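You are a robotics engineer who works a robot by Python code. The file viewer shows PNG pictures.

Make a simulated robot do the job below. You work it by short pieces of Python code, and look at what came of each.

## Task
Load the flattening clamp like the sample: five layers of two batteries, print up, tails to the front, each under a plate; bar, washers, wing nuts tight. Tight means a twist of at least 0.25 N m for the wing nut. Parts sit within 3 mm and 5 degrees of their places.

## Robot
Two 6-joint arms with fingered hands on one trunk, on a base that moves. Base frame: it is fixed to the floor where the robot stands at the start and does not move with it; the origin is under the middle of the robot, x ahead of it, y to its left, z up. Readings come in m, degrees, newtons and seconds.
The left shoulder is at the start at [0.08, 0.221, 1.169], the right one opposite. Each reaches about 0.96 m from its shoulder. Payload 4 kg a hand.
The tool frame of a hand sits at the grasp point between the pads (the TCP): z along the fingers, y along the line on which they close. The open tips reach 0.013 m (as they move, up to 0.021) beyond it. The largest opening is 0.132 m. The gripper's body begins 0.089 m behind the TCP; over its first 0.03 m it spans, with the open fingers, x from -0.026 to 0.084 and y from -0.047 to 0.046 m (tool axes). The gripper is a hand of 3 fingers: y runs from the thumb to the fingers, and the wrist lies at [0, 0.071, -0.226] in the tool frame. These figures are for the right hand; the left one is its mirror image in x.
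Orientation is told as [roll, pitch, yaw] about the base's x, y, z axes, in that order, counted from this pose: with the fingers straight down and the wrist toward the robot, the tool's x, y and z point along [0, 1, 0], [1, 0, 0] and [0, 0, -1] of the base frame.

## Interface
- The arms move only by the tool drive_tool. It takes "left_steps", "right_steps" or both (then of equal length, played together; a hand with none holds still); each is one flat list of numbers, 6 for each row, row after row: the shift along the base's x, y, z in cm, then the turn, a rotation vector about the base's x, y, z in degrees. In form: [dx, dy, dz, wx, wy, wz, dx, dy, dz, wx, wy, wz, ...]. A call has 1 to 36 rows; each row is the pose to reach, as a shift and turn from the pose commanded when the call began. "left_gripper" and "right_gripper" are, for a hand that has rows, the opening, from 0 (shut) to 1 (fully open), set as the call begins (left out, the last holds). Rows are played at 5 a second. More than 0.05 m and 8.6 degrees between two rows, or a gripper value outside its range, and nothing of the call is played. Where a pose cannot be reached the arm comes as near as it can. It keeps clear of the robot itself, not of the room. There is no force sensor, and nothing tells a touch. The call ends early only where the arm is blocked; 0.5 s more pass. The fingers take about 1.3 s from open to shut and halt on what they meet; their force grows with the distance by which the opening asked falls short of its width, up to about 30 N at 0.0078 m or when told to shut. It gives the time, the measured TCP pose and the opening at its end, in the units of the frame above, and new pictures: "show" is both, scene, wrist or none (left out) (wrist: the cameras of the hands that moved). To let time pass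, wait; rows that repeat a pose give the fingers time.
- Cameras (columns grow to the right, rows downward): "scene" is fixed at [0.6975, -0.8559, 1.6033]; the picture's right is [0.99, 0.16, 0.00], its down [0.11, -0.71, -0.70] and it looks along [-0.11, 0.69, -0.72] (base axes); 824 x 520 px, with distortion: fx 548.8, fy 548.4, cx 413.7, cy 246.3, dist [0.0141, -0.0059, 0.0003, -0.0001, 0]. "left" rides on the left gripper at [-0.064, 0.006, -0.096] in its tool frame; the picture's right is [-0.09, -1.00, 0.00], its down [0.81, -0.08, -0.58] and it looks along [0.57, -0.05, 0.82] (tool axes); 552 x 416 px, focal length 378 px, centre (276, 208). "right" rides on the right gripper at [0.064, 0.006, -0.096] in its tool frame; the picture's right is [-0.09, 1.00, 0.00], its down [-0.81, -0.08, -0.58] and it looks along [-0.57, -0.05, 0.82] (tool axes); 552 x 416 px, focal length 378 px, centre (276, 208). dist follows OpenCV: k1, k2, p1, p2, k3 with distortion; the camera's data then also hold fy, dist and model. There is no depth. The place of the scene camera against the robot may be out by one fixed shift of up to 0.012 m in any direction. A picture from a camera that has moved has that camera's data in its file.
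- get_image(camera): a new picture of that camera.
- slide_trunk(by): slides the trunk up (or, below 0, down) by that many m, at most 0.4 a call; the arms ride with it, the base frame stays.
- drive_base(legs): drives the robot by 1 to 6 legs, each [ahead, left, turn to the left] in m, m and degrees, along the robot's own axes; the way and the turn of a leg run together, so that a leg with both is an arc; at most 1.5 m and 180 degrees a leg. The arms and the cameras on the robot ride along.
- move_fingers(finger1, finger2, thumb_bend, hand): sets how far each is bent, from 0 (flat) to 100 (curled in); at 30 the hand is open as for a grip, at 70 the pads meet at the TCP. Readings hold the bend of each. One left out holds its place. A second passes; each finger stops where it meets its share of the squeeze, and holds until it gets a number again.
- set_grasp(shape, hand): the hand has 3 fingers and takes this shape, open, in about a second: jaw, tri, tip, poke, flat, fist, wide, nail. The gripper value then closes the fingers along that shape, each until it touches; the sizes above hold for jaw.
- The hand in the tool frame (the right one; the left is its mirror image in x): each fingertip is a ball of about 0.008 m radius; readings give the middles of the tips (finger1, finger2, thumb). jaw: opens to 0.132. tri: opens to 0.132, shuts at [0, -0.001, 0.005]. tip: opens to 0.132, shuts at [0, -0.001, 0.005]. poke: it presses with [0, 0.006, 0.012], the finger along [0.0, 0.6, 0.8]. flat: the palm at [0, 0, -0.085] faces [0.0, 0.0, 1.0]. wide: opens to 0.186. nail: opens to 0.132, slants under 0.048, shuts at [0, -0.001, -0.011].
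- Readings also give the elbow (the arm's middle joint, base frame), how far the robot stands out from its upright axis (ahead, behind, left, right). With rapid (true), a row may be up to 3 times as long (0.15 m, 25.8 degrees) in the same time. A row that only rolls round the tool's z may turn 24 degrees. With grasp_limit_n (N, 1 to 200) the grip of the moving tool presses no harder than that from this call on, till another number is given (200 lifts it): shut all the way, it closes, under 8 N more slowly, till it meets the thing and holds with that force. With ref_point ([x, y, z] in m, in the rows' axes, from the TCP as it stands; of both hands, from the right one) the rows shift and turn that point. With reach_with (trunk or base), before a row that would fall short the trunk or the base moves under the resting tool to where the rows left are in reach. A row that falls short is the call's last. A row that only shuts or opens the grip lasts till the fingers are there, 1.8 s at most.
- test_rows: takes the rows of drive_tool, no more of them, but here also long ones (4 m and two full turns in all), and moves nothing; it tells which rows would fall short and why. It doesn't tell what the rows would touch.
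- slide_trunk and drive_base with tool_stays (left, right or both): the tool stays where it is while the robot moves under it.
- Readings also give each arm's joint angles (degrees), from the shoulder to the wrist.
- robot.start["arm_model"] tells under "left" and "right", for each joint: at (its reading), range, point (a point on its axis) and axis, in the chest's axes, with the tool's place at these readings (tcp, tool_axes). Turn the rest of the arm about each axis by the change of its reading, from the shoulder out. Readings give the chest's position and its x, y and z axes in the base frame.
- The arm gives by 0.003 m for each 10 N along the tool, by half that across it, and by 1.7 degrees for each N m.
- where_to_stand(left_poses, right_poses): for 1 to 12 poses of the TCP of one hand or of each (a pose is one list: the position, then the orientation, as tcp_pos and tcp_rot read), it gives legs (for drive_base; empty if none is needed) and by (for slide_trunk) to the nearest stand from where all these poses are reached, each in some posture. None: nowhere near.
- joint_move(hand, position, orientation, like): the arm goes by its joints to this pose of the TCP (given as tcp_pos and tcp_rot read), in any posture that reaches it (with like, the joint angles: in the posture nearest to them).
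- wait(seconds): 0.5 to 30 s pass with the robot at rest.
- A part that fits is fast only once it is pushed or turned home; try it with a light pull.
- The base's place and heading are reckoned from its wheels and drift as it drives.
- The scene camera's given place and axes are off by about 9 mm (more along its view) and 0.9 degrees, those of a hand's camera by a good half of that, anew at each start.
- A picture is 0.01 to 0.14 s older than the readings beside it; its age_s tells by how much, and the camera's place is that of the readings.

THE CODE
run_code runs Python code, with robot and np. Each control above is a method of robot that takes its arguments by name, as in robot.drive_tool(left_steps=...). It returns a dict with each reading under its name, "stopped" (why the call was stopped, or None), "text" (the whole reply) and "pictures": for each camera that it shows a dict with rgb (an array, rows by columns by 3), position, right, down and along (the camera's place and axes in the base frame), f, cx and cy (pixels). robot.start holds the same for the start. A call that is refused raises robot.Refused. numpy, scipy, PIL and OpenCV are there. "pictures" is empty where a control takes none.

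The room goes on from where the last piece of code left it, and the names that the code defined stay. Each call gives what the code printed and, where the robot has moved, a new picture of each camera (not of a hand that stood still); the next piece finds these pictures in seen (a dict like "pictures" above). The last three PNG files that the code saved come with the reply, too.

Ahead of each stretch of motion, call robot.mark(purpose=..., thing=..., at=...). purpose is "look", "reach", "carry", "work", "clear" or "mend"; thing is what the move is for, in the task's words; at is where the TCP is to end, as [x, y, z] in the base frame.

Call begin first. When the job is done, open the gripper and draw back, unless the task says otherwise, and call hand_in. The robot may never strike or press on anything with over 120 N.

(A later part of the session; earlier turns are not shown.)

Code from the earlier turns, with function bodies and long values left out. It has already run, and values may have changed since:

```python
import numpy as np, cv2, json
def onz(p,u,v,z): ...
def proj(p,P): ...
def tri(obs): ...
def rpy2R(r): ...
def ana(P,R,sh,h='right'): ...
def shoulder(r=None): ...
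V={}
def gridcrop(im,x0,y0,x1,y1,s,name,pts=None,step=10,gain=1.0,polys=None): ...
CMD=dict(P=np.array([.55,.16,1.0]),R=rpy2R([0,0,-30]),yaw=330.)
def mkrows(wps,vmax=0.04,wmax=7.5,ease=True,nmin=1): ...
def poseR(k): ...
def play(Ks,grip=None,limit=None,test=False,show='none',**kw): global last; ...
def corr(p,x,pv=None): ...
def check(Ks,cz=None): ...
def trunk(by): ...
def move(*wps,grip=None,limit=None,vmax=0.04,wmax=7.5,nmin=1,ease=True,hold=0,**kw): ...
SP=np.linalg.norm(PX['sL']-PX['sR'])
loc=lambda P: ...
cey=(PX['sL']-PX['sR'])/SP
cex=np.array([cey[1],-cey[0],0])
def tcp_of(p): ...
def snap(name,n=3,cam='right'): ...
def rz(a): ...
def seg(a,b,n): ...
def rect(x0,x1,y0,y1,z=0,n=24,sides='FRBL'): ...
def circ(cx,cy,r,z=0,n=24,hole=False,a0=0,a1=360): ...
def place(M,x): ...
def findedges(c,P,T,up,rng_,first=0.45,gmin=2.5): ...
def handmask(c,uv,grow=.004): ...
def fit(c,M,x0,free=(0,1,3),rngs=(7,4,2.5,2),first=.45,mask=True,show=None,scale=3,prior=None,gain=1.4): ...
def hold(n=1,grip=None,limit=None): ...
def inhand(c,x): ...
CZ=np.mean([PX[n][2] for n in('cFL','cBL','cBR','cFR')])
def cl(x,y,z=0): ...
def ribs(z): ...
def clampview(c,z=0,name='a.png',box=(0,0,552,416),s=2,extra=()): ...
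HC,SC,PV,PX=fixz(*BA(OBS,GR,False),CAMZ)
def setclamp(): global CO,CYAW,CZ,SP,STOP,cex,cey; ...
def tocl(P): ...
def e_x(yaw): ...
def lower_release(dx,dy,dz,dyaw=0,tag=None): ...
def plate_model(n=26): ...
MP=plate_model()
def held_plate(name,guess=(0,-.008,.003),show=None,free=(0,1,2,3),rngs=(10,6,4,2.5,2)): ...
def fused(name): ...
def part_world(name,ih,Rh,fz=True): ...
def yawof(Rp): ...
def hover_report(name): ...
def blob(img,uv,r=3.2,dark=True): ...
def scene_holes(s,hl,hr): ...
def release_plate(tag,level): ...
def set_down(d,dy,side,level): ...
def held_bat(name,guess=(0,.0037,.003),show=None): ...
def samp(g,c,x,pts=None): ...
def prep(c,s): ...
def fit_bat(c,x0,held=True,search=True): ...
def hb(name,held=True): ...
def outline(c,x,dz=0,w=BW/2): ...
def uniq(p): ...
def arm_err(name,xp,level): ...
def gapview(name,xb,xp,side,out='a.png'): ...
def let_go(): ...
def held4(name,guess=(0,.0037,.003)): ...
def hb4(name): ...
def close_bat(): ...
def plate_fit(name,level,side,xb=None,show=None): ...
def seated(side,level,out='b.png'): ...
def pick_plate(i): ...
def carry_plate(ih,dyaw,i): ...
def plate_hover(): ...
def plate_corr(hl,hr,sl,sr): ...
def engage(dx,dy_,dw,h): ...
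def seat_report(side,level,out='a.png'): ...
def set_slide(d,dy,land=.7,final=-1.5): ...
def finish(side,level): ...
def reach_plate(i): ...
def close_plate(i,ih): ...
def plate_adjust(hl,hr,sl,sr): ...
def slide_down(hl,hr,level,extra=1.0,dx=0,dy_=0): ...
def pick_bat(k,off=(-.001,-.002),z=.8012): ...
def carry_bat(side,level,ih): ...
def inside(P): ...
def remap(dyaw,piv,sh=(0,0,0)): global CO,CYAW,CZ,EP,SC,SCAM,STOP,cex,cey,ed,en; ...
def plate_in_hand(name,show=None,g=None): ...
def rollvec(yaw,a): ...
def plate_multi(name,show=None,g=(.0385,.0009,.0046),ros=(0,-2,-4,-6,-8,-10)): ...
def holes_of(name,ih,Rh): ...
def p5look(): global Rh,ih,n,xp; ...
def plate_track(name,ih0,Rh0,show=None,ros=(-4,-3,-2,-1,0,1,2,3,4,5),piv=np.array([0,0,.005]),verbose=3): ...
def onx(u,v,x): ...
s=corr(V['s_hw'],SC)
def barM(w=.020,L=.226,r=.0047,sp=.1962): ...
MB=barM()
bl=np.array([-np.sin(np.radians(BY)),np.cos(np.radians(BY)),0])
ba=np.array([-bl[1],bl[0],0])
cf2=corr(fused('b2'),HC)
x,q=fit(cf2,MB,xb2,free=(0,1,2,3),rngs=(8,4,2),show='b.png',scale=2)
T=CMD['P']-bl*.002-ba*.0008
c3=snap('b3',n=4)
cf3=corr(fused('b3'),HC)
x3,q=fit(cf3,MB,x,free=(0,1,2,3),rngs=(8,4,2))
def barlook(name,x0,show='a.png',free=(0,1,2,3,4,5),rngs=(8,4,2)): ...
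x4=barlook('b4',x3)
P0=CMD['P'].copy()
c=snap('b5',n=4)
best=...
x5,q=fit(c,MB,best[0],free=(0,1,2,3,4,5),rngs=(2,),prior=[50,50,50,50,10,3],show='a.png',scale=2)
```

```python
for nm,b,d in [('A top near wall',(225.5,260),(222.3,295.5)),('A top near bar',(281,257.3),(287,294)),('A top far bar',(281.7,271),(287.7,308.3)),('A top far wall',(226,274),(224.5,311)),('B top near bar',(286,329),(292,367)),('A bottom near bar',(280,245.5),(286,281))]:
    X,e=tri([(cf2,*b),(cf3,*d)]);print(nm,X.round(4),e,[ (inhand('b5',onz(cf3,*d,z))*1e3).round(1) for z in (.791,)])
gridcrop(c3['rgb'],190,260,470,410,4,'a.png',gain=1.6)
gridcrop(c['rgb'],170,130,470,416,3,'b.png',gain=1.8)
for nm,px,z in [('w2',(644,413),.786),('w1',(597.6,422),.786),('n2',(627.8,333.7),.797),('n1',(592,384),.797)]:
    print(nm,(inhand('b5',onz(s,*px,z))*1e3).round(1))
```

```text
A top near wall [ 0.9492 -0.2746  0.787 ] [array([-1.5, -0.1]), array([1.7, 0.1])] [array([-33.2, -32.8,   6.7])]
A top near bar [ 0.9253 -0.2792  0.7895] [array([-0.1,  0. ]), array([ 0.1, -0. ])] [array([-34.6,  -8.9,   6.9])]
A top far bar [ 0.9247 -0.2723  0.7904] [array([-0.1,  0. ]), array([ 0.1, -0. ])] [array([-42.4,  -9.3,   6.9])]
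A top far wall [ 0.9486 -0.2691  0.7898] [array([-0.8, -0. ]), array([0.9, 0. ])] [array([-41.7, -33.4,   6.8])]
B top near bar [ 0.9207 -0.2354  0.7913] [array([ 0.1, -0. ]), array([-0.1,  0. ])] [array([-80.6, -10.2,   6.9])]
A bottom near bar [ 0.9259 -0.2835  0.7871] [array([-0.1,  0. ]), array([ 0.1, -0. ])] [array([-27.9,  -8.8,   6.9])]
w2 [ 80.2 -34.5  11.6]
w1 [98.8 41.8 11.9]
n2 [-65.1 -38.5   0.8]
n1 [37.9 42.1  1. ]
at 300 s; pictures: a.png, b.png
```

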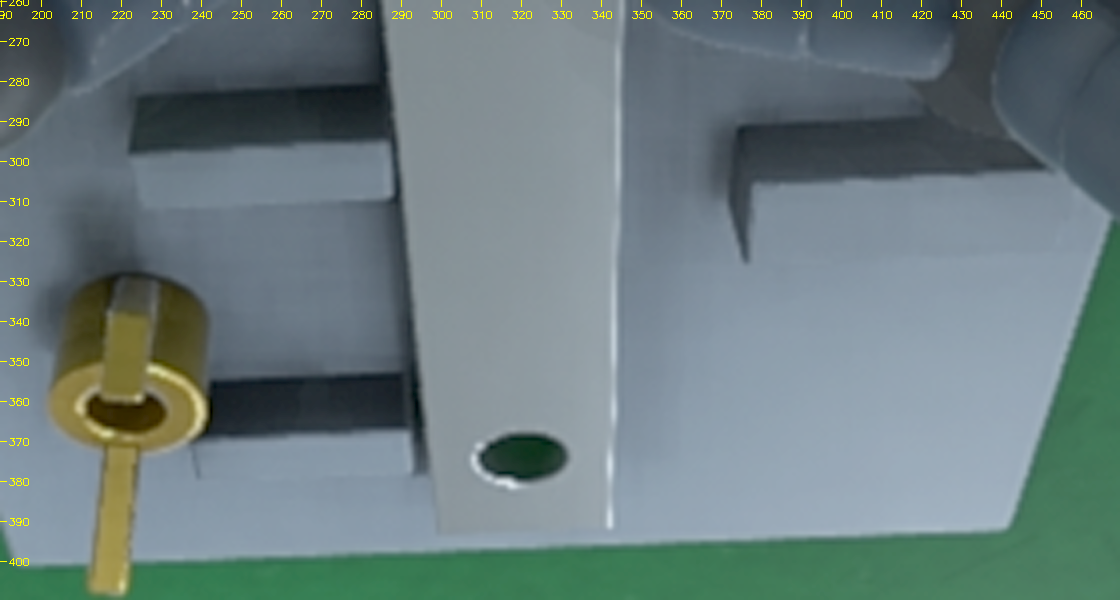

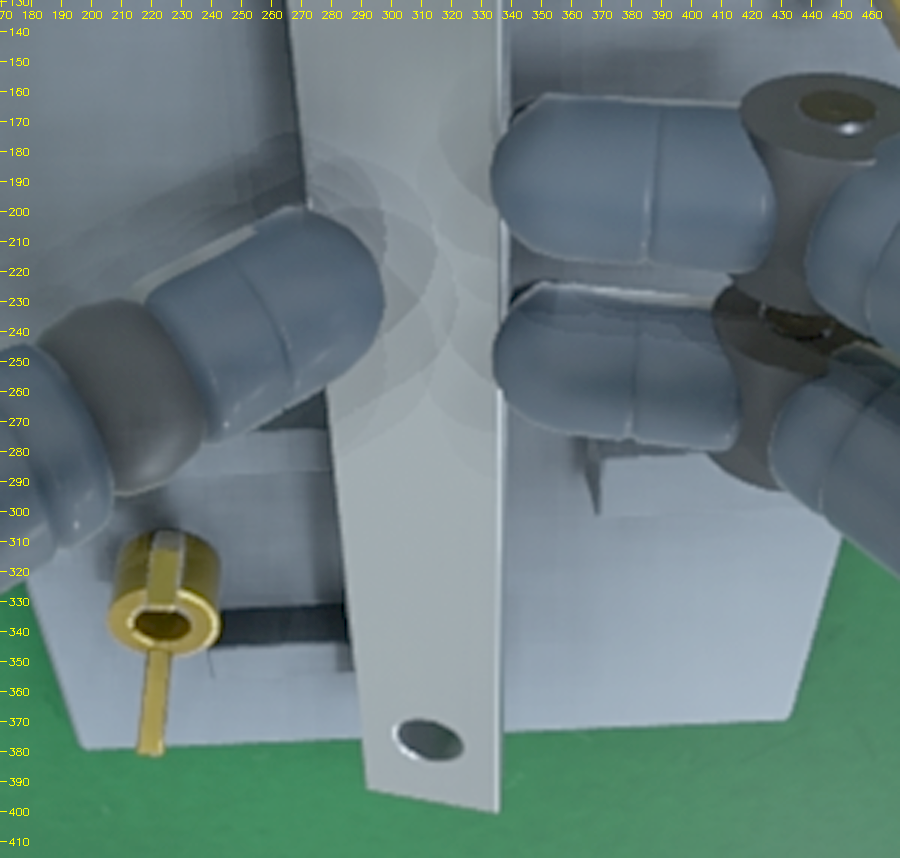

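```python
robot.mark(purpose='mend',thing='bar',at=[.940,-.328,.786])
P0=CMD['P'].copy();y0=CMD['yaw']
rows=[(0,.004,0),(.005,.005,-.5),(.012,.005,-1.1),(.0165,.004,-1.5),(.0165,0,-1.5),(.0165,-.003,-1.5),(.0165,-.005,-1.5)]
play(np.array([np.r_[P0-ba*a+[0,0,z],y0+w,0,0] for a,z,w in rows]))
print(last['right_fingertips'])
def barfit(name,x0,show='a.png',dzs=(0,-.004,.004),ros=(0,-2,2),pis=(0,)):
    c=corr(V[name],HC);best=None
    for dz in dzs:
      for ro in ros:
        for pi_ in pis:
          xx=np.array(x0,float);xx[2]+=dz;xx[4]+=ro;xx[5]+=pi_
          xx,q=fit(c,MB,xx,free=(0,1,2,3),rngs=(12,5,2));xx,q=fit(c,MB,xx,free=(0,1,2,3,4,5),rngs=(3,2,2),prior=[50,50,50,50,10,8])
          if best is None or q[0]-30*q[2]>best[1][0]-30*best[1][2]: best=(xx,q)
    x,q=fit(c,MB,best[0],free=(0,1,2,3,4,5),rngs=(2,),prior=[50,50,50,50,10,8],show=show,scale=2)
    Rb=place(MB[:1],x)[2]
    print('bar',x[:3].round(4),'yaw %.2f pitch(+y end up) %.2f roll(+x side up) %.2f'%(np.degrees(np.arctan2(-Rb[0,1],Rb[1,1])),np.degrees(np.arcsin(Rb[2,1])),np.degrees(np.arcsin(Rb[2,0]))),q,'inhand',(inhand(name,x)*1e3).round(1));return x
snap('b6',n=4);x0=x5.copy();x0[:3]+=-ba*.016;x0[2]-=.004;x0[3]-=1.5
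x6=barfit('b6',x0,pis=(0,-7,-14))
```

```text
t 302.1 P [0.9397, -0.3148, 0.7944] err mm [ 1.7 -0.8  2.4] deg [-0.12  0.19  0.35] w 0.0121 J [16, 28, 0, 57, 8, -46, 167] cz 1.403 
[[0.0123, 0.0167, -0.0109], [-0.0121, 0.017, -0.0108], [0.0006, -0.0105, -0.014]]
bar [ 0.9395 -0.3273  0.7974] yaw 5.43 pitch(+y end up) 3.42 roll(+x side up) -8.12 (64, 136, 0.23) inhand [12.6  1.1 -2.6]
at 302 s; pictures: scene, right, a.png
```

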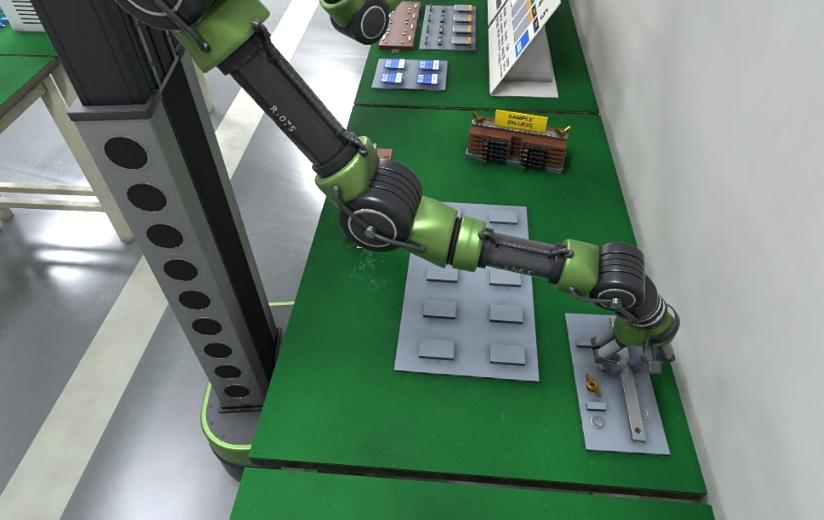

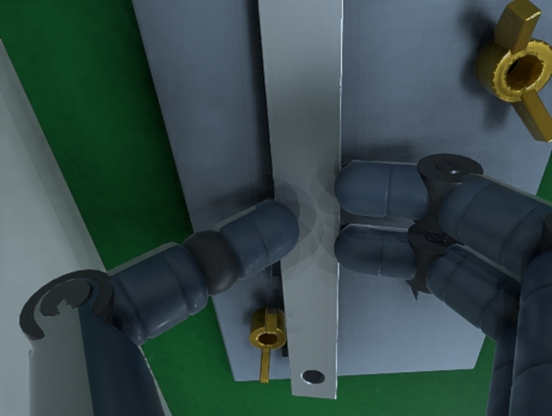

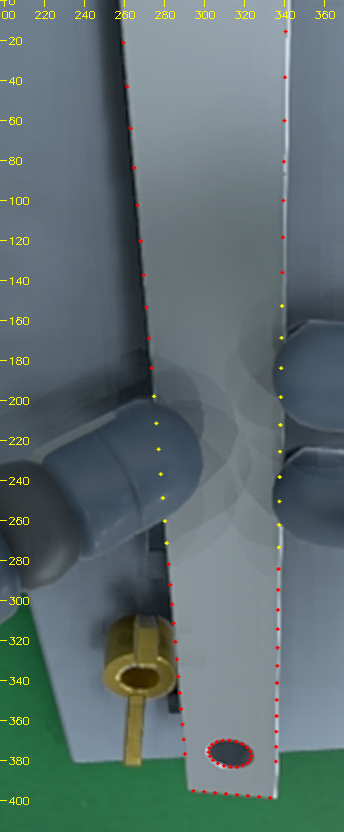

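```python
hold(2,grip=.25)
snap('b7',n=4);x0=x6.copy();x0[5]=0;x0[4]=2.2
x7=barfit('b7',x0)
s=snap('s_b7',n=8,cam='scene');gridcrop(s['rgb'],580,380,680,460,9,'b.png',gain=1.1)
print(last['right_fingertips'])
```

```text
t 303.5 P [0.939, -0.3149, 0.7919] err mm [ 1.  -0.9 -0.1] deg [-0.13  0.29  0.35] w 0.0344 J [16, 28, 0, 57, 8, -45, 167] cz 1.4029 
bar [ 0.9386 -0.3307  0.7996] yaw 5.37 pitch(+y end up) 3.24 roll(+x side up) 0.11 (69, 136, 0.23) inhand [15.6  1.2 -6.1]
[[0.0112, 0.025, -0.0113], [-0.012, 0.0244, -0.012], [-0.0002, -0.0258, -0.0122]]
at 304 s; pictures: scene, right, a.png, b.png
```

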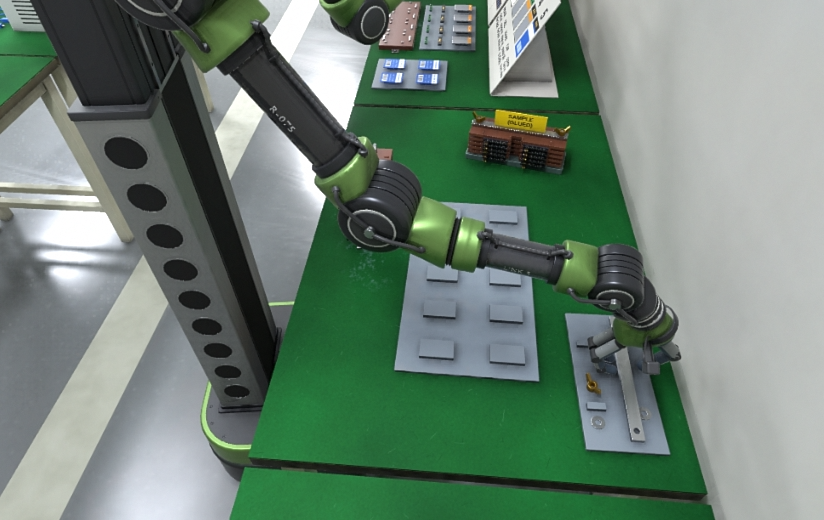

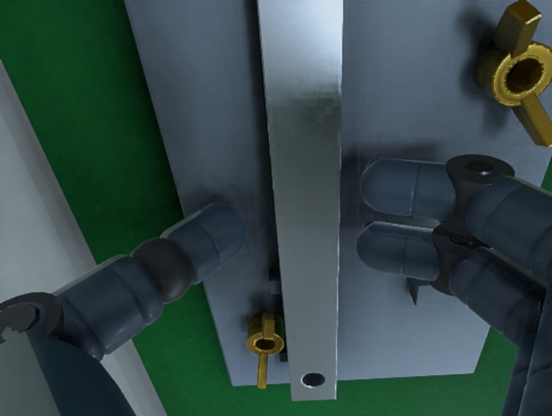

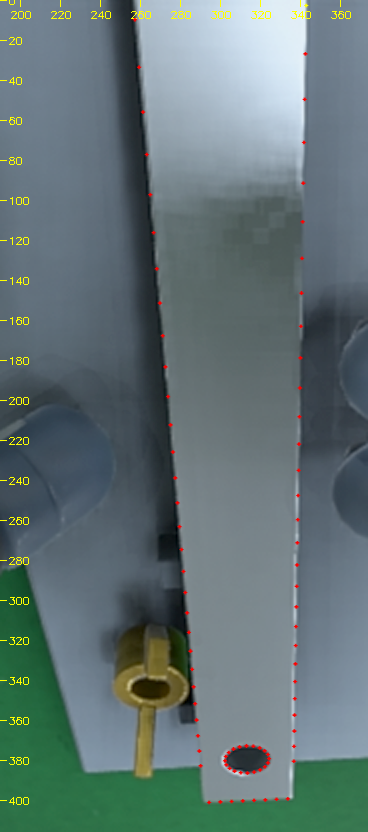

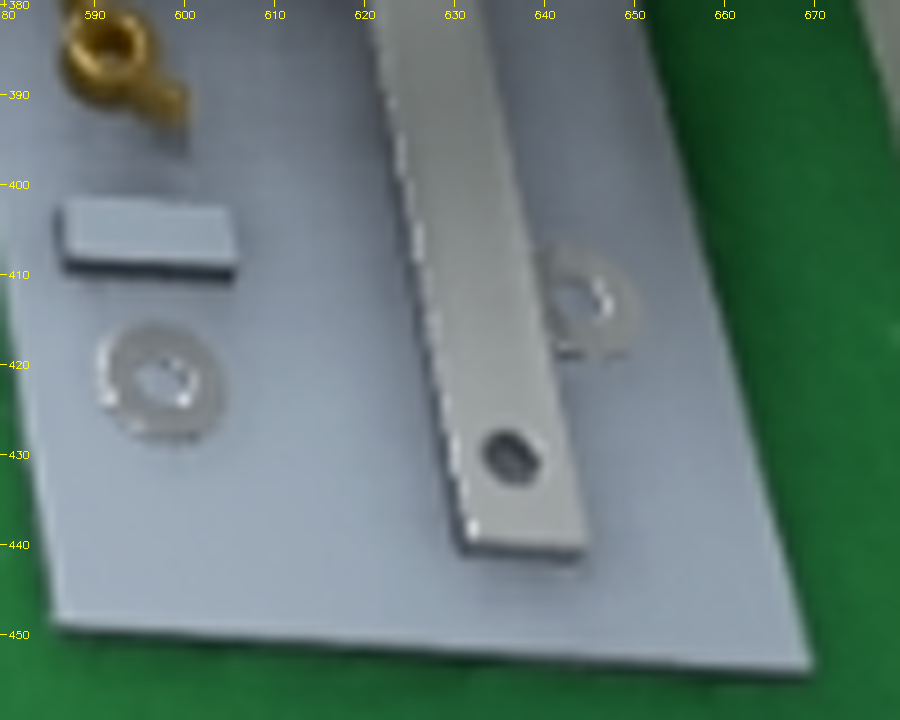

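```python
R_=rpy2R([0,0,CMD['yaw']]);P0=CMD['P'].copy()
T=P0+R_@np.array([.0152,.0012,0])-[0,0,.0065]
move((T,CMD['yaw']),vmax=.008)
hold(1,grip=0,limit=24)
print(last['right_fingertips'])
snap('b8',n=4);x8=barfit('b8',x7,show=None)
```

```text
t 304.7 P [0.9389, -0.3295, 0.7863] err mm [ 0.5 -0.3  0.8] deg [-0.13  0.29  0.35] w 0.0335 J [18, 29, 0, 55, 10, -44, 165] cz 1.4029 
t 306.1 P [0.9381, -0.3316, 0.7848] err mm [-0.3 -2.4 -0.7] deg [-0.13  0.29  0.35] w 0.0162 J [18, 29, 0, 54, 10, -44, 165] cz 1.4028 
[[0.0117, 0.016, -0.0107], [-0.0117, 0.0165, -0.0112], [0.0001, -0.0139, -0.0132]]
bar [ 0.9376 -0.3323  0.8001] yaw 5.45 pitch(+y end up) 3.50 roll(+x side up) 3.69 (42, 136, 0.19) inhand [  1.2   0.1 -14. ]
at 306 s; pictures: scene, right
```

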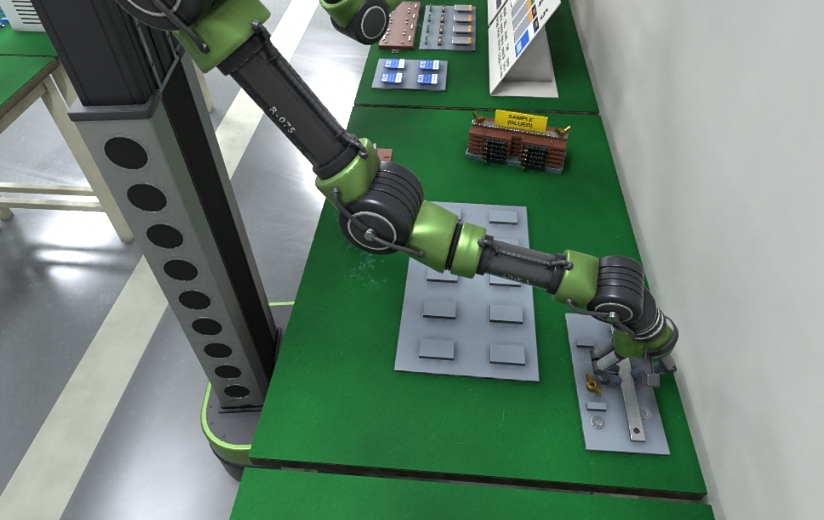

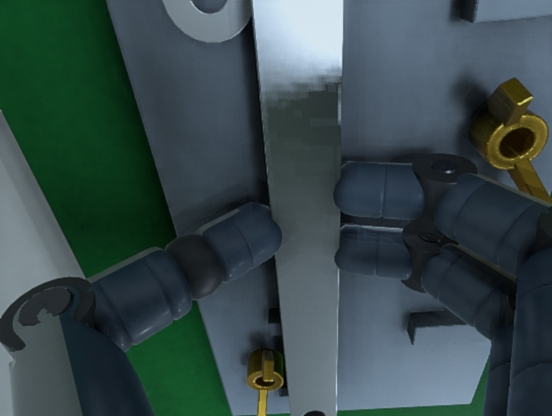

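```python
robot.mark(purpose='carry',thing='bar',at=[float(v) for v in cl(0,0,.057)])
P0=CMD['P'].copy()
play(np.array([np.r_[P0+[0,0,z],CMD['yaw'],0,0] for z in (.004,.011,.02,.028)]))
print(last['right_fingertips'])
snap('b9',n=4);x0=x8.copy();x0[2]+=.028;x9=barfit('b9',x0)
print(np.abs(V['b9']['rgb'][380:416,285:345].astype(int)-V['b8']['rgb'][380:416,285:345]).mean())
```

```text
t 307.6 P [0.9365, -0.3295, 0.8132] err mm [-1.9 -0.3 -0.3] deg [-0.13  0.29  0.35] w 0.0161 J [18, 27, 0, 61, 9, -49, 166] cz 1.4028 
[[0.0117, 0.016, -0.0107], [-0.0117, 0.0165, -0.0112], [0.0001, -0.0139, -0.0132]]
bar [ 0.9361 -0.3248  0.8271] yaw 5.61 pitch(+y end up) 1.74 roll(+x side up) 7.04 (41, 136, 0.23) inhand [ -4.5  -0.1 -13.5]
16.26388888888889
at 308 s; pictures: scene, right, a.png
```

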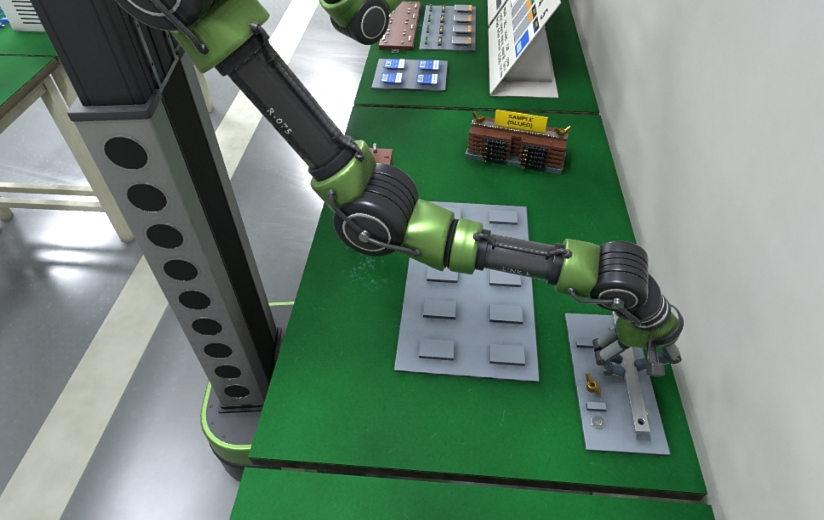

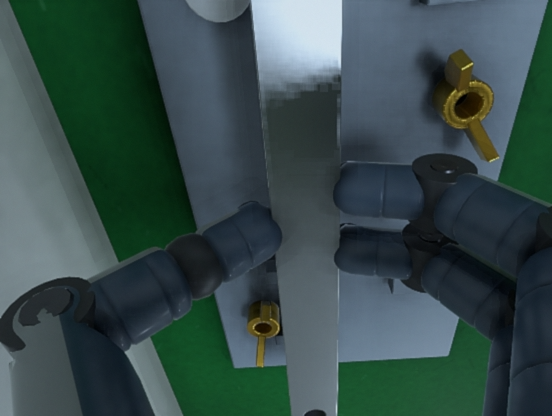

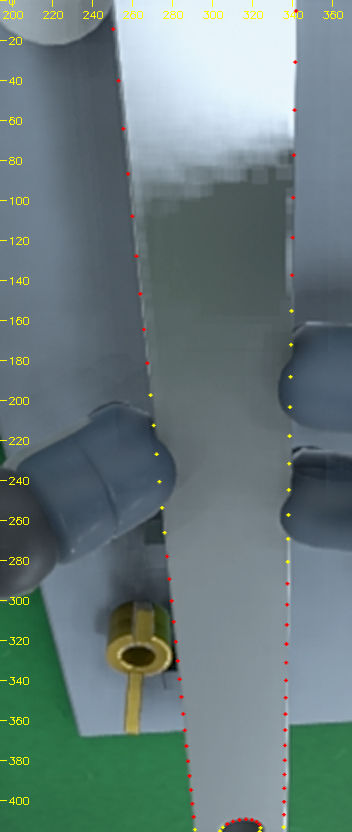

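```python
trunk(.18)
yw=365.65+.8
def btilt(yw,p=2.7,r=4.0):
    R_=rpy2R([0,0,yw]);return (R_[:,1]*p-R_[:,0]*r)[:2]
T=cl(0,0,.0835)+[0,.0022,.001]
Ks=mkrows([([.62,-.13,.965],292,btilt(292,2,3)),([.45,.015,.905],352,btilt(352)),(T,yw,btilt(yw))],vmax=.04,wmax=7.5)
print(len(Ks));print(np.array([ana(k[:3],poseR(k),shoulder()) for k in Ks]).round(0).T)
assert check(Ks)
play(Ks)
print(last['right_fingertips'])
c=snap('b10',n=4);s=snap('s_b10',n=8,cam='scene')
gridcrop(s['rgb'],335,125,405,225,9,'b.png',gain=1.3)
gridcrop(c['rgb'],0,0,552,416,2,'a.png',step=20,gain=1.4)
```

```text
310.3 | [0.9372, -0.3309, 0.9918] | [0.1, -0.3, -173.6] | 0.0157 | [17.6, 27.1, 0.0, 61.5, 9.0, -49.5, 165.8] | [0.1968, -0.1004, 1.5819] | None
26
[[ -4.  -4.  -3.  -3.  -2.  -1.   0.   1.   3.   5.   7.  10.  13.  16.  20.  24.  29.  34.  39.  45.  49.  54.  58.  62.  64.  65.]
 [ 65.  71.  76.  80.  84.  88.  90.  93.  95.  97.  99. 100. 101. 102. 102. 103. 102. 101. 100.  98.  95.  92.  89.  86.  82.  81.]
 [ 11.  16.  20.  23.  27.  29.  31.  33.  35.  36.  37.  37.  37.  37.  37.  37.  37.  37.  36.  36.  36.  35.  34.  33.  32.  32.]
 [ 51.  54.  58.  61.  65.  68.  72.  75.  79.  82.  85.  87.  90.  92.  94.  95.  96.  97.  97.  97.  97.  97.  97.  97.  97.  97.]
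 [162. 154. 147. 140. 134. 128. 122. 117. 112. 107. 103.  99.  96.  92.  89.  86.  84.  81.  79.  76.  73.  70.  66.  62.  59.  57.]]
t 316.0 P [0.4176, 0.0352, 0.8777] err mm [-0.2  0.1 -1.6] deg [ 0.22 -0.18 -0.04] w 0.0151 J [-52, -2, 0, 82, 32, -97, 57] cz 1.5825 
[[0.0122, 0.0145, -0.0116], [-0.0121, 0.0151, -0.0117], [0.0003, -0.0153, -0.0119]]
at 316 s; pictures: scene, right, left, b.png, a.png
```

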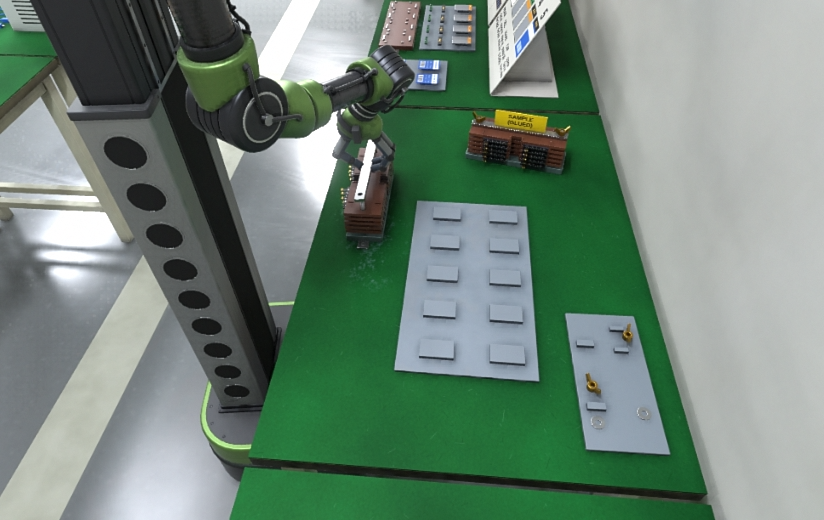

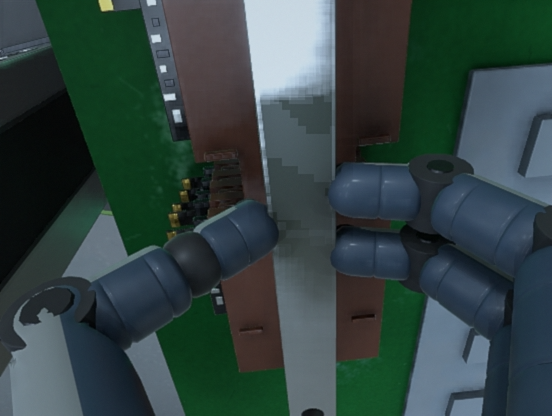

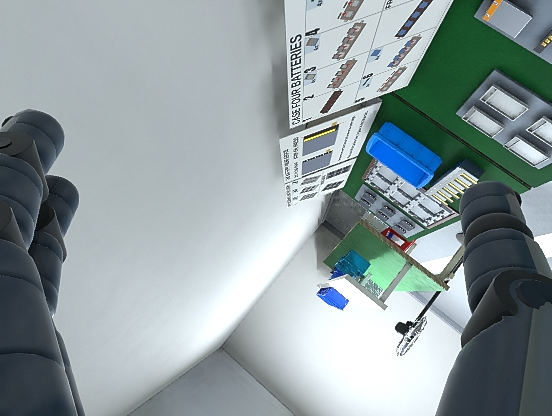

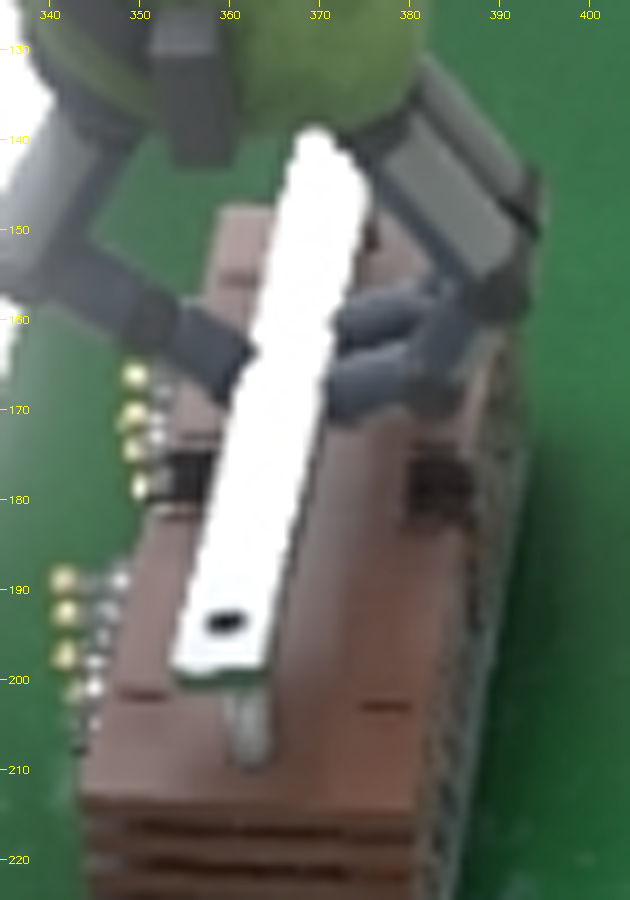

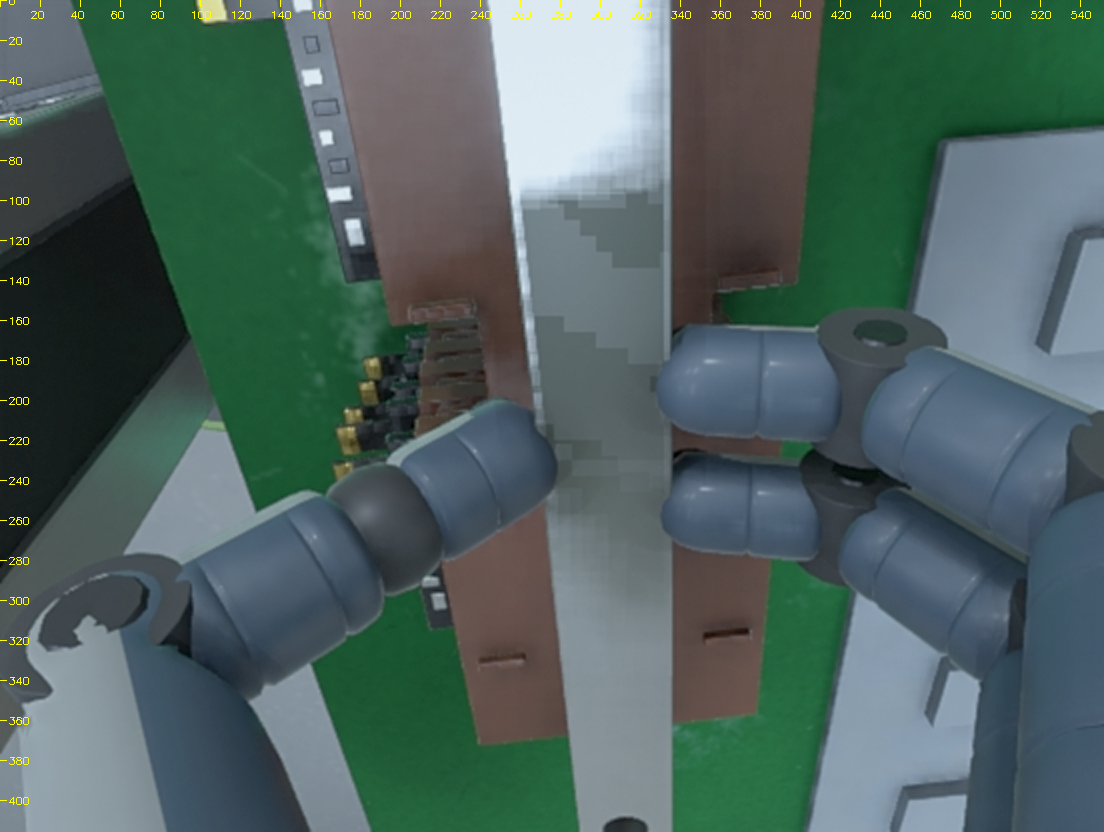

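```python
def polymask(c,P,poly):
    m=np.zeros(c['rgb'].shape[:2],np.uint8);cv2.fillPoly(m,[np.array(poly,np.int32)],1)
    q=np.clip(np.nan_to_num(proj(c,P)).round().astype(int),0,[m.shape[1]-1,m.shape[0]-1]);return m[q[:,1],q[:,0]]>0
XP5=np.r_[cl(0,0,.061),5.62,0,0]
def regcam(name,poly=None,show=None,free=(0,1,2,3,4,5)):
    """hand camera re-registered on plate 5"""
    c=corr(fused(name),HC);M=MP[:-0 or None]
    if poly is not None: M=MP[~polymask(c,place(MP,XP5)[0],poly)]
    x,q=fit(c,M,XP5,free=(0,1,2,3),rngs=(10,5,3));x,q=fit(c,M,x,free=free,rngs=(2.5,2),prior=[9,9,9,2,.4,.4][:len(free)],show=show,scale=2)
    print('plate seen at',tocl(x).round(1),x[3:].round(2),q)
    D=place(MP[:1],XP5)[2]@place(MP[:1],x)[2].T
    c=dict(c);c['position']=XP5[:3]+D@(np.array(c['position'])-x[:3])
    for k in('right','down','along'): c[k]=D@np.array(c[k])
    return c
cr=regcam('b10',[(236,0),(345,0),(345,416),(280,416)],show='a.png')
# scene: where the plate and the right stud are
s5=corr(V['s_pl5'],SC)
sm=~polymask(s5,place(MP,XP5)[0],[(372,140),(400,140),(400,188),(380,188),(384,165)])
xs,q=fit(s5,MP[sm],XP5,free=(0,1,3),rngs=(2,1.5),mask=False,show='c.png',scale=8);print('scene plate',tocl(xs).round(1),xs[3].round(2),q)
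s=corr(V['s_b10'],SC);hb=blob(s['rgb'],(359.6,193.6));print(hb)
for z in (.093,.095,.097,.099): print(z,tocl(onz(s,*hb,CZ+z))+[0,SP*500,0])
P,R=tcp_of(V['b10'])
for xi in (-.002,0,.002):
    xx=np.r_[P+R@[xi,-.001,-.014],5.6,0,0]
    for _ in range(1):
        c_=cr;xx,q=fit(c_,MB,xx,free=(0,2,3,4),rngs=(10,5,2,2),prior=[50,50,50,10])
    Rb=place(MB[:1],xx)[2]
    print(xi,tocl(xx).round(1),xx[3:].round(2),q,'L',(tocl(xx[:3]+Rb@[0,SP/2,0])-[0,SP*500,0]).round(1),'R',(tocl(xx[:3]-Rb@[0,SP/2,0])+[0,SP*500,0]).round(1))
```

```text
plate seen at [ 0.5 -0.8 60.2] [ 5.71 -0.2   0.04] (67, 192, 0.2)
scene plate [ 0.1 -1.1 61. ] 5.81 (171, 186, 0.17)
[359.6195 193.7546]
0.093 [-4.3645  8.0643 93.    ]
0.095 [-3.8438  5.7351 95.    ]
0.097 [-3.3231  3.406  97.    ]
0.099 [-2.8024  1.0768 99.    ]
-0.002 [-3.2 -0.1 96.6] [ 5.67 -0.05  0.  ] (54, 136, 0.25) L [-3.3 -0.1 96.6] R [-3.2 -0.1 96.7]
0 [-3.2  1.8 97.1] [ 5.68 -0.57  0.  ] (51, 136, 0.2) L [-3.3  1.8 96.2] R [-3.2  1.9 98.1]
0.002 [-3.3  3.8 97.4] [ 5.63 -1.04  0.  ] (54, 136, 0.11) L [-3.2  3.8 95.6] R [-3.3  3.9 99.1]
at 316 s; pictures: a.png, c.png
```

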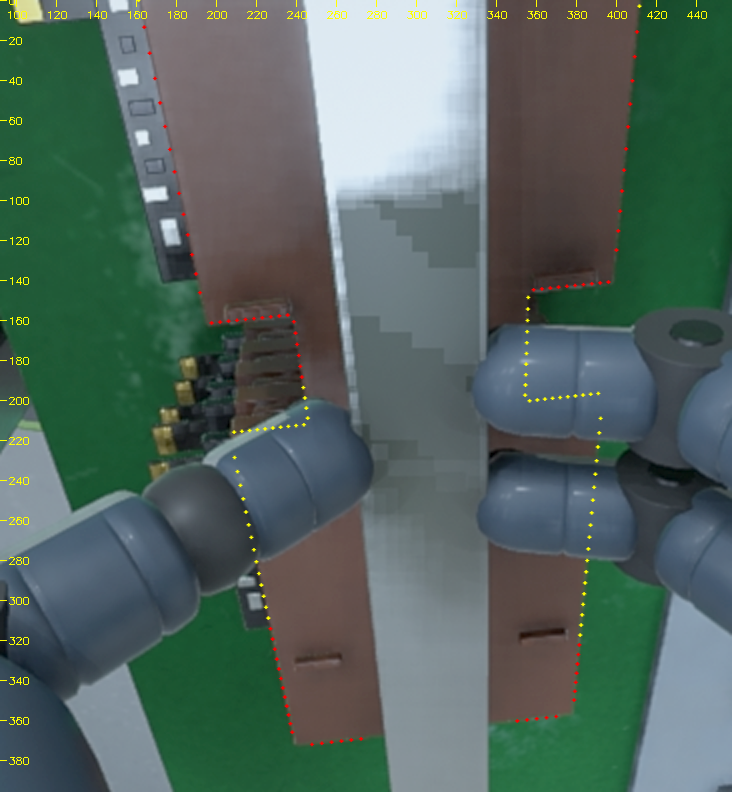

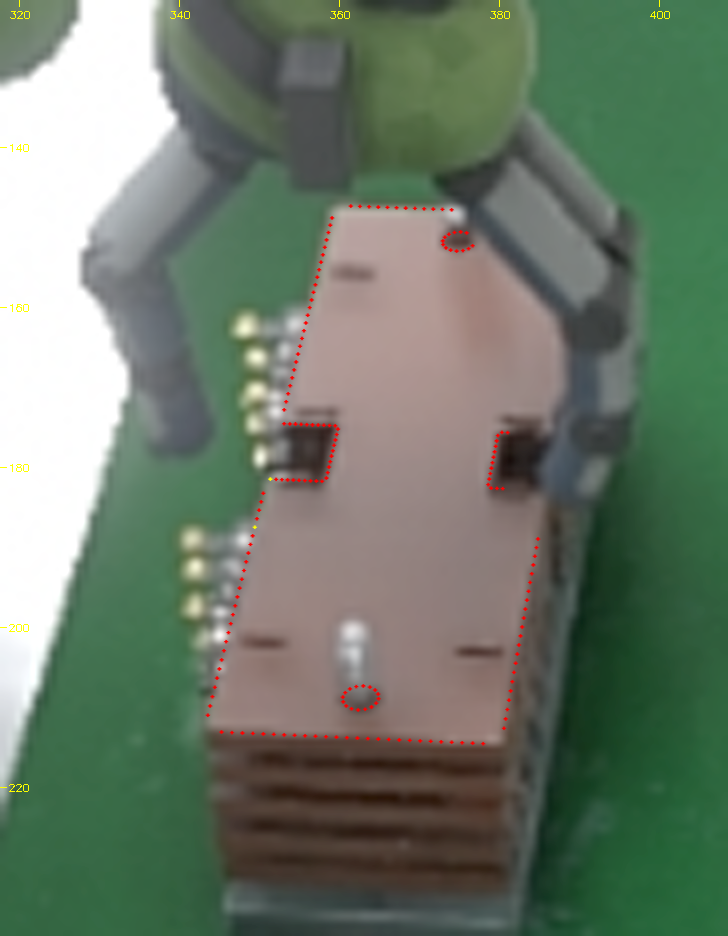

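```python
yw=CMD['yaw']
T=CMD['P']+cex*.0031-cey*.0016-[0,0,.004]
move((T,yw,btilt(yw,3.3,3.0)),nmin=2)
def barhover(name,xis=(-.001,.001,.003)):
    snap(name,n=4);cr=regcam(name,[(236,0),(345,0),(345,416),(280,416)])
    s=snap('s_'+name,n=8,cam='scene');P,R=tcp_of(V[name]);out=[]
    for xi in xis:
        xx=np.r_[P+R@[xi,-.001,-.014],5.6,0,0]
        xx,q=fit(cr,MB,xx,free=(0,2,3,4),rngs=(10,5,2,2),prior=[50,50,50,10],show='a.png',scale=2)
        Rb=place(MB[:1],xx)[2];hR=xx[:3]-Rb@[0,SP/2,0]
        try: hb=blob(s['rgb'],proj(s,hR)[0]);sc_=(tocl(onz(s,*hb,hR[2]))+[0,SP*500,0]).round(1)
        except Exception as e: sc_=None
        print(xi,q,'L',(tocl(xx[:3]+Rb@[0,SP/2,0])-[0,SP*500,0]).round(1),'R',(tocl(hR)+[0,SP*500,0]).round(1),'scene R',sc_)
    gridcrop(s['rgb'],335,125,405,225,8,'b.png',gain=1.3)
barhover('b11')
```

```text
t 317.0 P [0.4192, 0.0342, 0.8754] err mm [-1.8  0.4  0.1] deg [-0.09 -0.11  0.13] w 0.0152 J [-51, -1, 0, 80, 32, -97, 55] cz 1.5825 
plate seen at [ 0.1 -1.5 60.9] [ 5.82 -0.18  0.13] (67, 192, 0.27)
-0.001 (57, 136, 0.32) L [-0.5 -0.4 94. ] R [ 0.5 -0.4 92.2] scene R [ 0.9  1.5 92.2]
0.001 (56, 136, 0.16) L [-0.5  1.6 93.7] R [ 0.4  1.6 93.4] scene R [ 1.2  0.1 93.4]
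0.003 (57, 136, 0.12) L [-0.5  3.6 93.1] R [ 0.3  3.6 94.6] scene R [ 1.5 -1.3 94.6]
at 317 s; pictures: scene, right, a.png, b.png
```

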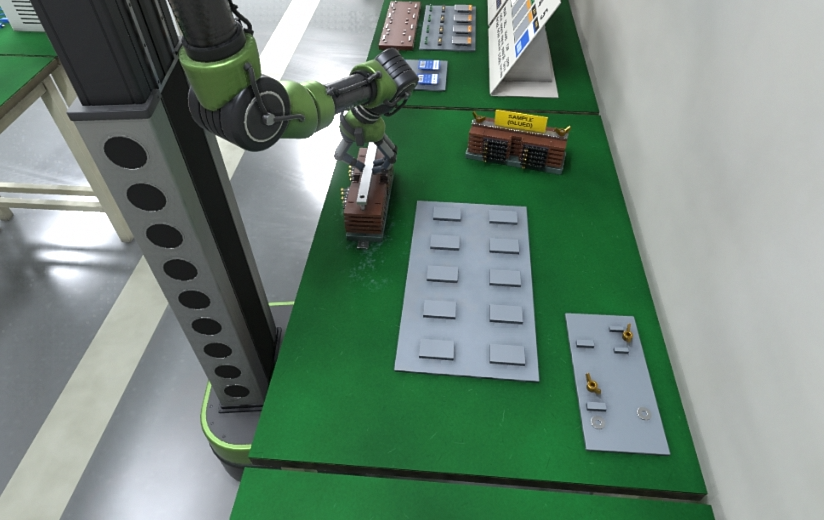

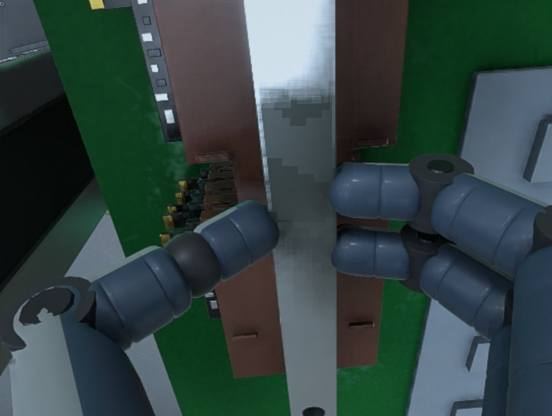

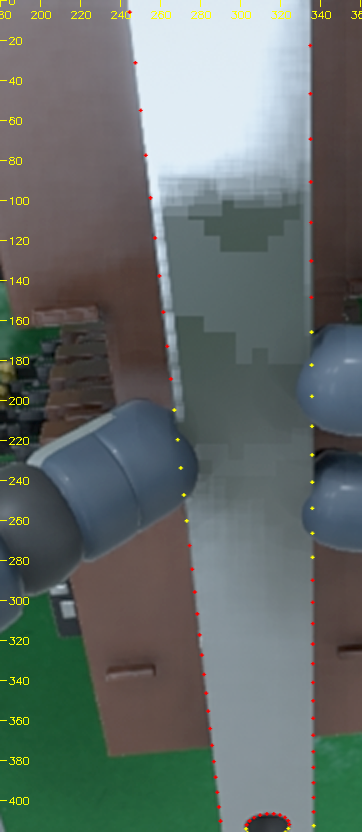

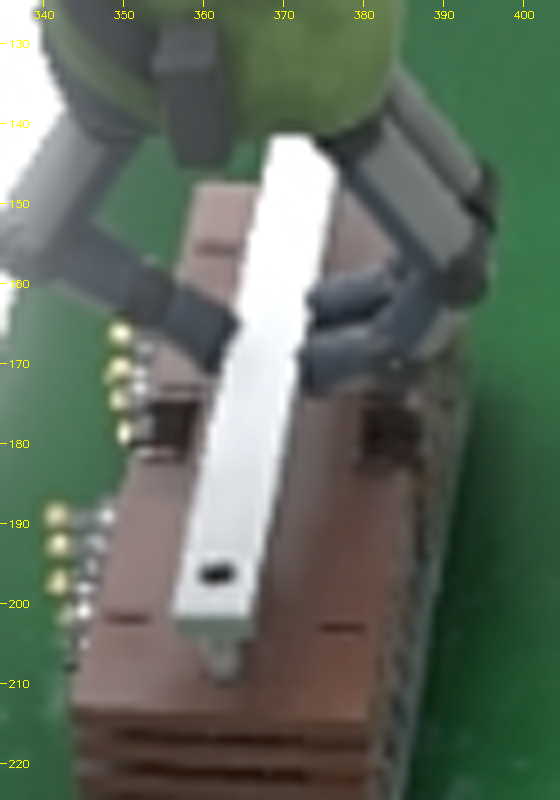

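```python
yw=CMD['yaw']-.15;T=CMD['P']-cey*.0003-cex*.0001
play(np.array([np.r_[T-[0,0,z],yw,btilt(yw,3.3,3.0)] for z in (.002,.004,.0065,.009,.012,.0145)]))
barhover('b12',xis=(.001,))
print(last['right_fingertips'])
```

```text
t 318.9 P [0.4198, 0.0333, 0.8608] err mm [-1.2 -0.2  0. ] deg [-0.   -0.    0.09] w 0.0152 J [-51, 0, 0, 77, 32, -95, 54] cz 1.5825 
plate seen at [ 0.3 -1.4 60.8] [ 5.75 -0.09  0.04] (64, 195, 0.25)
0.001 (51, 136, 0.18) L [ 0.2  0.8 80.1] R [ 0.1  0.8 78.3] scene R [ 2.6 -0.8 78.3]
[[0.0122, 0.0145, -0.0116], [-0.0121, 0.0151, -0.0117], [0.0003, -0.0153, -0.0119]]
at 319 s; pictures: scene, right, a.png, b.png
```

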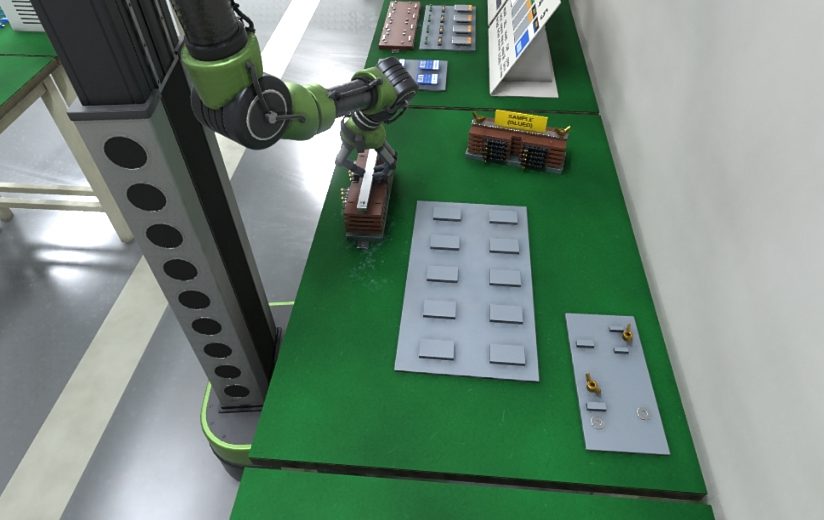

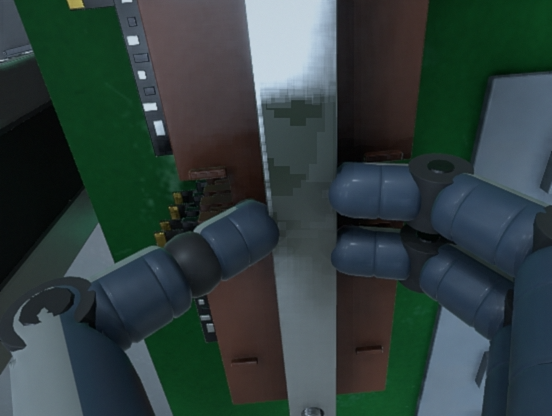

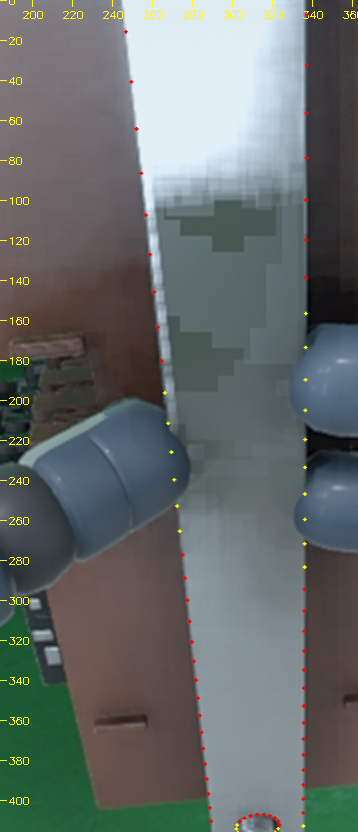

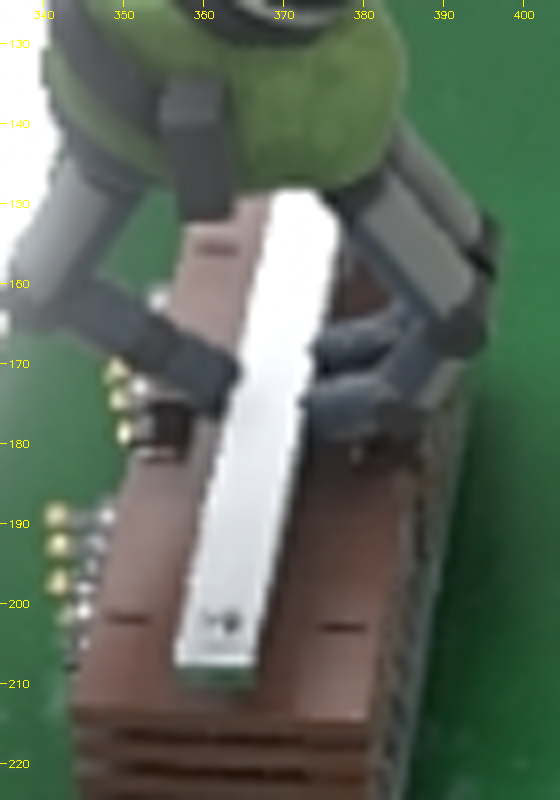

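```python
yw=CMD['yaw'];T=CMD['P'].copy()
play(np.array([np.r_[T-[0,0,z],yw,btilt(yw,3.0,2.5)] for z in (.002,.0035)]))
robot.mark(purpose='clear',thing='bar',at=[float(v) for v in CMD['P']+[0,0,.04]])
hold(2,grip=.235)
move((CMD['P']+[0,0,.045],yw-6),vmax=.02)
c=snap('b13',n=4);s=snap('s_b13',n=8,cam='scene')
gridcrop(s['rgb'],335,135,405,245,8,'b.png',gain=1.2)
gridcrop(c['rgb'],140,100,440,400,3,'a.png',step=20,gain=1.4)
sh=shoulder()
for cz in (1.39,1.42,1.45,1.5,1.583):
    for nm,P in (('R',cl(0,-SP/2,.075)),('L',cl(0,SP/2,.075)),('Rh',cl(0,-SP/2,.11)),('Lh',cl(0,SP/2,.11)),('w1',[.8933,-.4186,.785]),('w2',[.9666,-.39,.785]),('n1',[.885,-.358,.785]),('n2',[.951,-.246,.785])):
        ok=[y for y in range(150,640,5) if (lambda a:a is not None and a[3]<113 and abs(a[4])<168 and 25<a[1]<143)(ana(P,rpy2R([0,0,y]),np.r_[sh[:2],cz]))]
        ok=sorted(set((y-180)%360+180 for y in ok));segs=[]
        for y in ok:
            if segs and y-segs[-1][1]<=5: segs[-1][1]=y
            else: segs.append([y,y])
        print(cz,nm,segs,end=' | ')
    print()
```

```text
t 319.8 P [0.4185, 0.0327, 0.8567] err mm [-2.5 -0.8 -0.6] deg [0.3  0.03 0.08] w 0.0151 J [-50, 0, 0, 76, 32, -95, 53] cz 1.5825 
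t 321.2 P [0.4182, 0.0326, 0.8568] err mm [-2.8 -0.9 -0.5] deg [0.3  0.03 0.08] w 0.0306 J [-50, 0, 0, 76, 32, -95, 53] cz 1.5825 
t 322.6 P [0.4191, 0.0335, 0.9012] err mm [-1.9  0.  -1.1] deg [ 0.1  0.1 -0. ] w 0.0307 J [-50, 0, 0, 84, 36, -102, 64] cz 1.5825 
1.39 R [[180, 235], [255, 330], [520, 535]] | 1.39 L [[180, 245], [270, 350], [525, 535]] | 1.39 Rh [[180, 235], [255, 325], [525, 535]] | 1.39 Lh [[180, 245], [270, 345], [530, 535]] | 1.39 w1 [[180, 270], [425, 520]] | 1.39 w2 [[180, 215], [485, 520]] | 1.39 n1 [[185, 290], [415, 525]] | 1.39 n2 [[195, 250], [480, 535]] | 
1.42 R [[180, 235], [255, 335], [515, 535]] | 1.42 L [[180, 245], [270, 360], [520, 535]] | 1.42 Rh [[180, 235], [255, 330], [520, 535]] | 1.42 Lh [[180, 245], [270, 350], [525, 535]] | 1.42 w1 [[180, 255], [445, 520]] | 1.42 w2 [[180, 190], [515, 525]] | 1.42 n1 [[185, 275], [435, 525]] | 1.42 n2 [[195, 230], [500, 535]] | 
1.45 R [[180, 235], [255, 345], [505, 535]] | 1.45 L [[180, 245], [270, 365], [510, 535]] | 1.45 Rh [[180, 235], [255, 335], [515, 535]] | 1.45 Lh [[180, 245], [270, 355], [520, 535]] | 1.45 w1 [[180, 235], [460, 520], [535, 535]] | 1.45 w2 [] | 1.45 n1 [[185, 255], [450, 525]] | 1.45 n2 [[190, 200], [530, 535]] | 
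1.5 R [[180, 235], [255, 355], [495, 535]] | 1.5 L [[180, 250], [270, 380], [495, 535]] | 1.5 Rh [[180, 235], [255, 345], [505, 535]] | 1.5 Lh [[180, 245], [270, 370], [505, 535]] | 1.5 w1 [[180, 190], [505, 520], [535, 535]] | 1.5 w2 [] | 1.5 n1 [[180, 220], [490, 525]] | 1.5 n2 [] | 
1.583 R [[180, 240], [255, 385], [465, 535]] | 1.583 L [[180, 250], [265, 535]] | 1.583 Rh [[180, 235], [255, 370], [480, 535]] | 1.583 Lh [[180, 250], [270, 410], [465, 535]] | 1.583 w1 [] | 1.583 w2 [] | 1.583 n1 [] | 1.583 n2 [] |
at 323 s; pictures: scene, right, b.png, a.png
```

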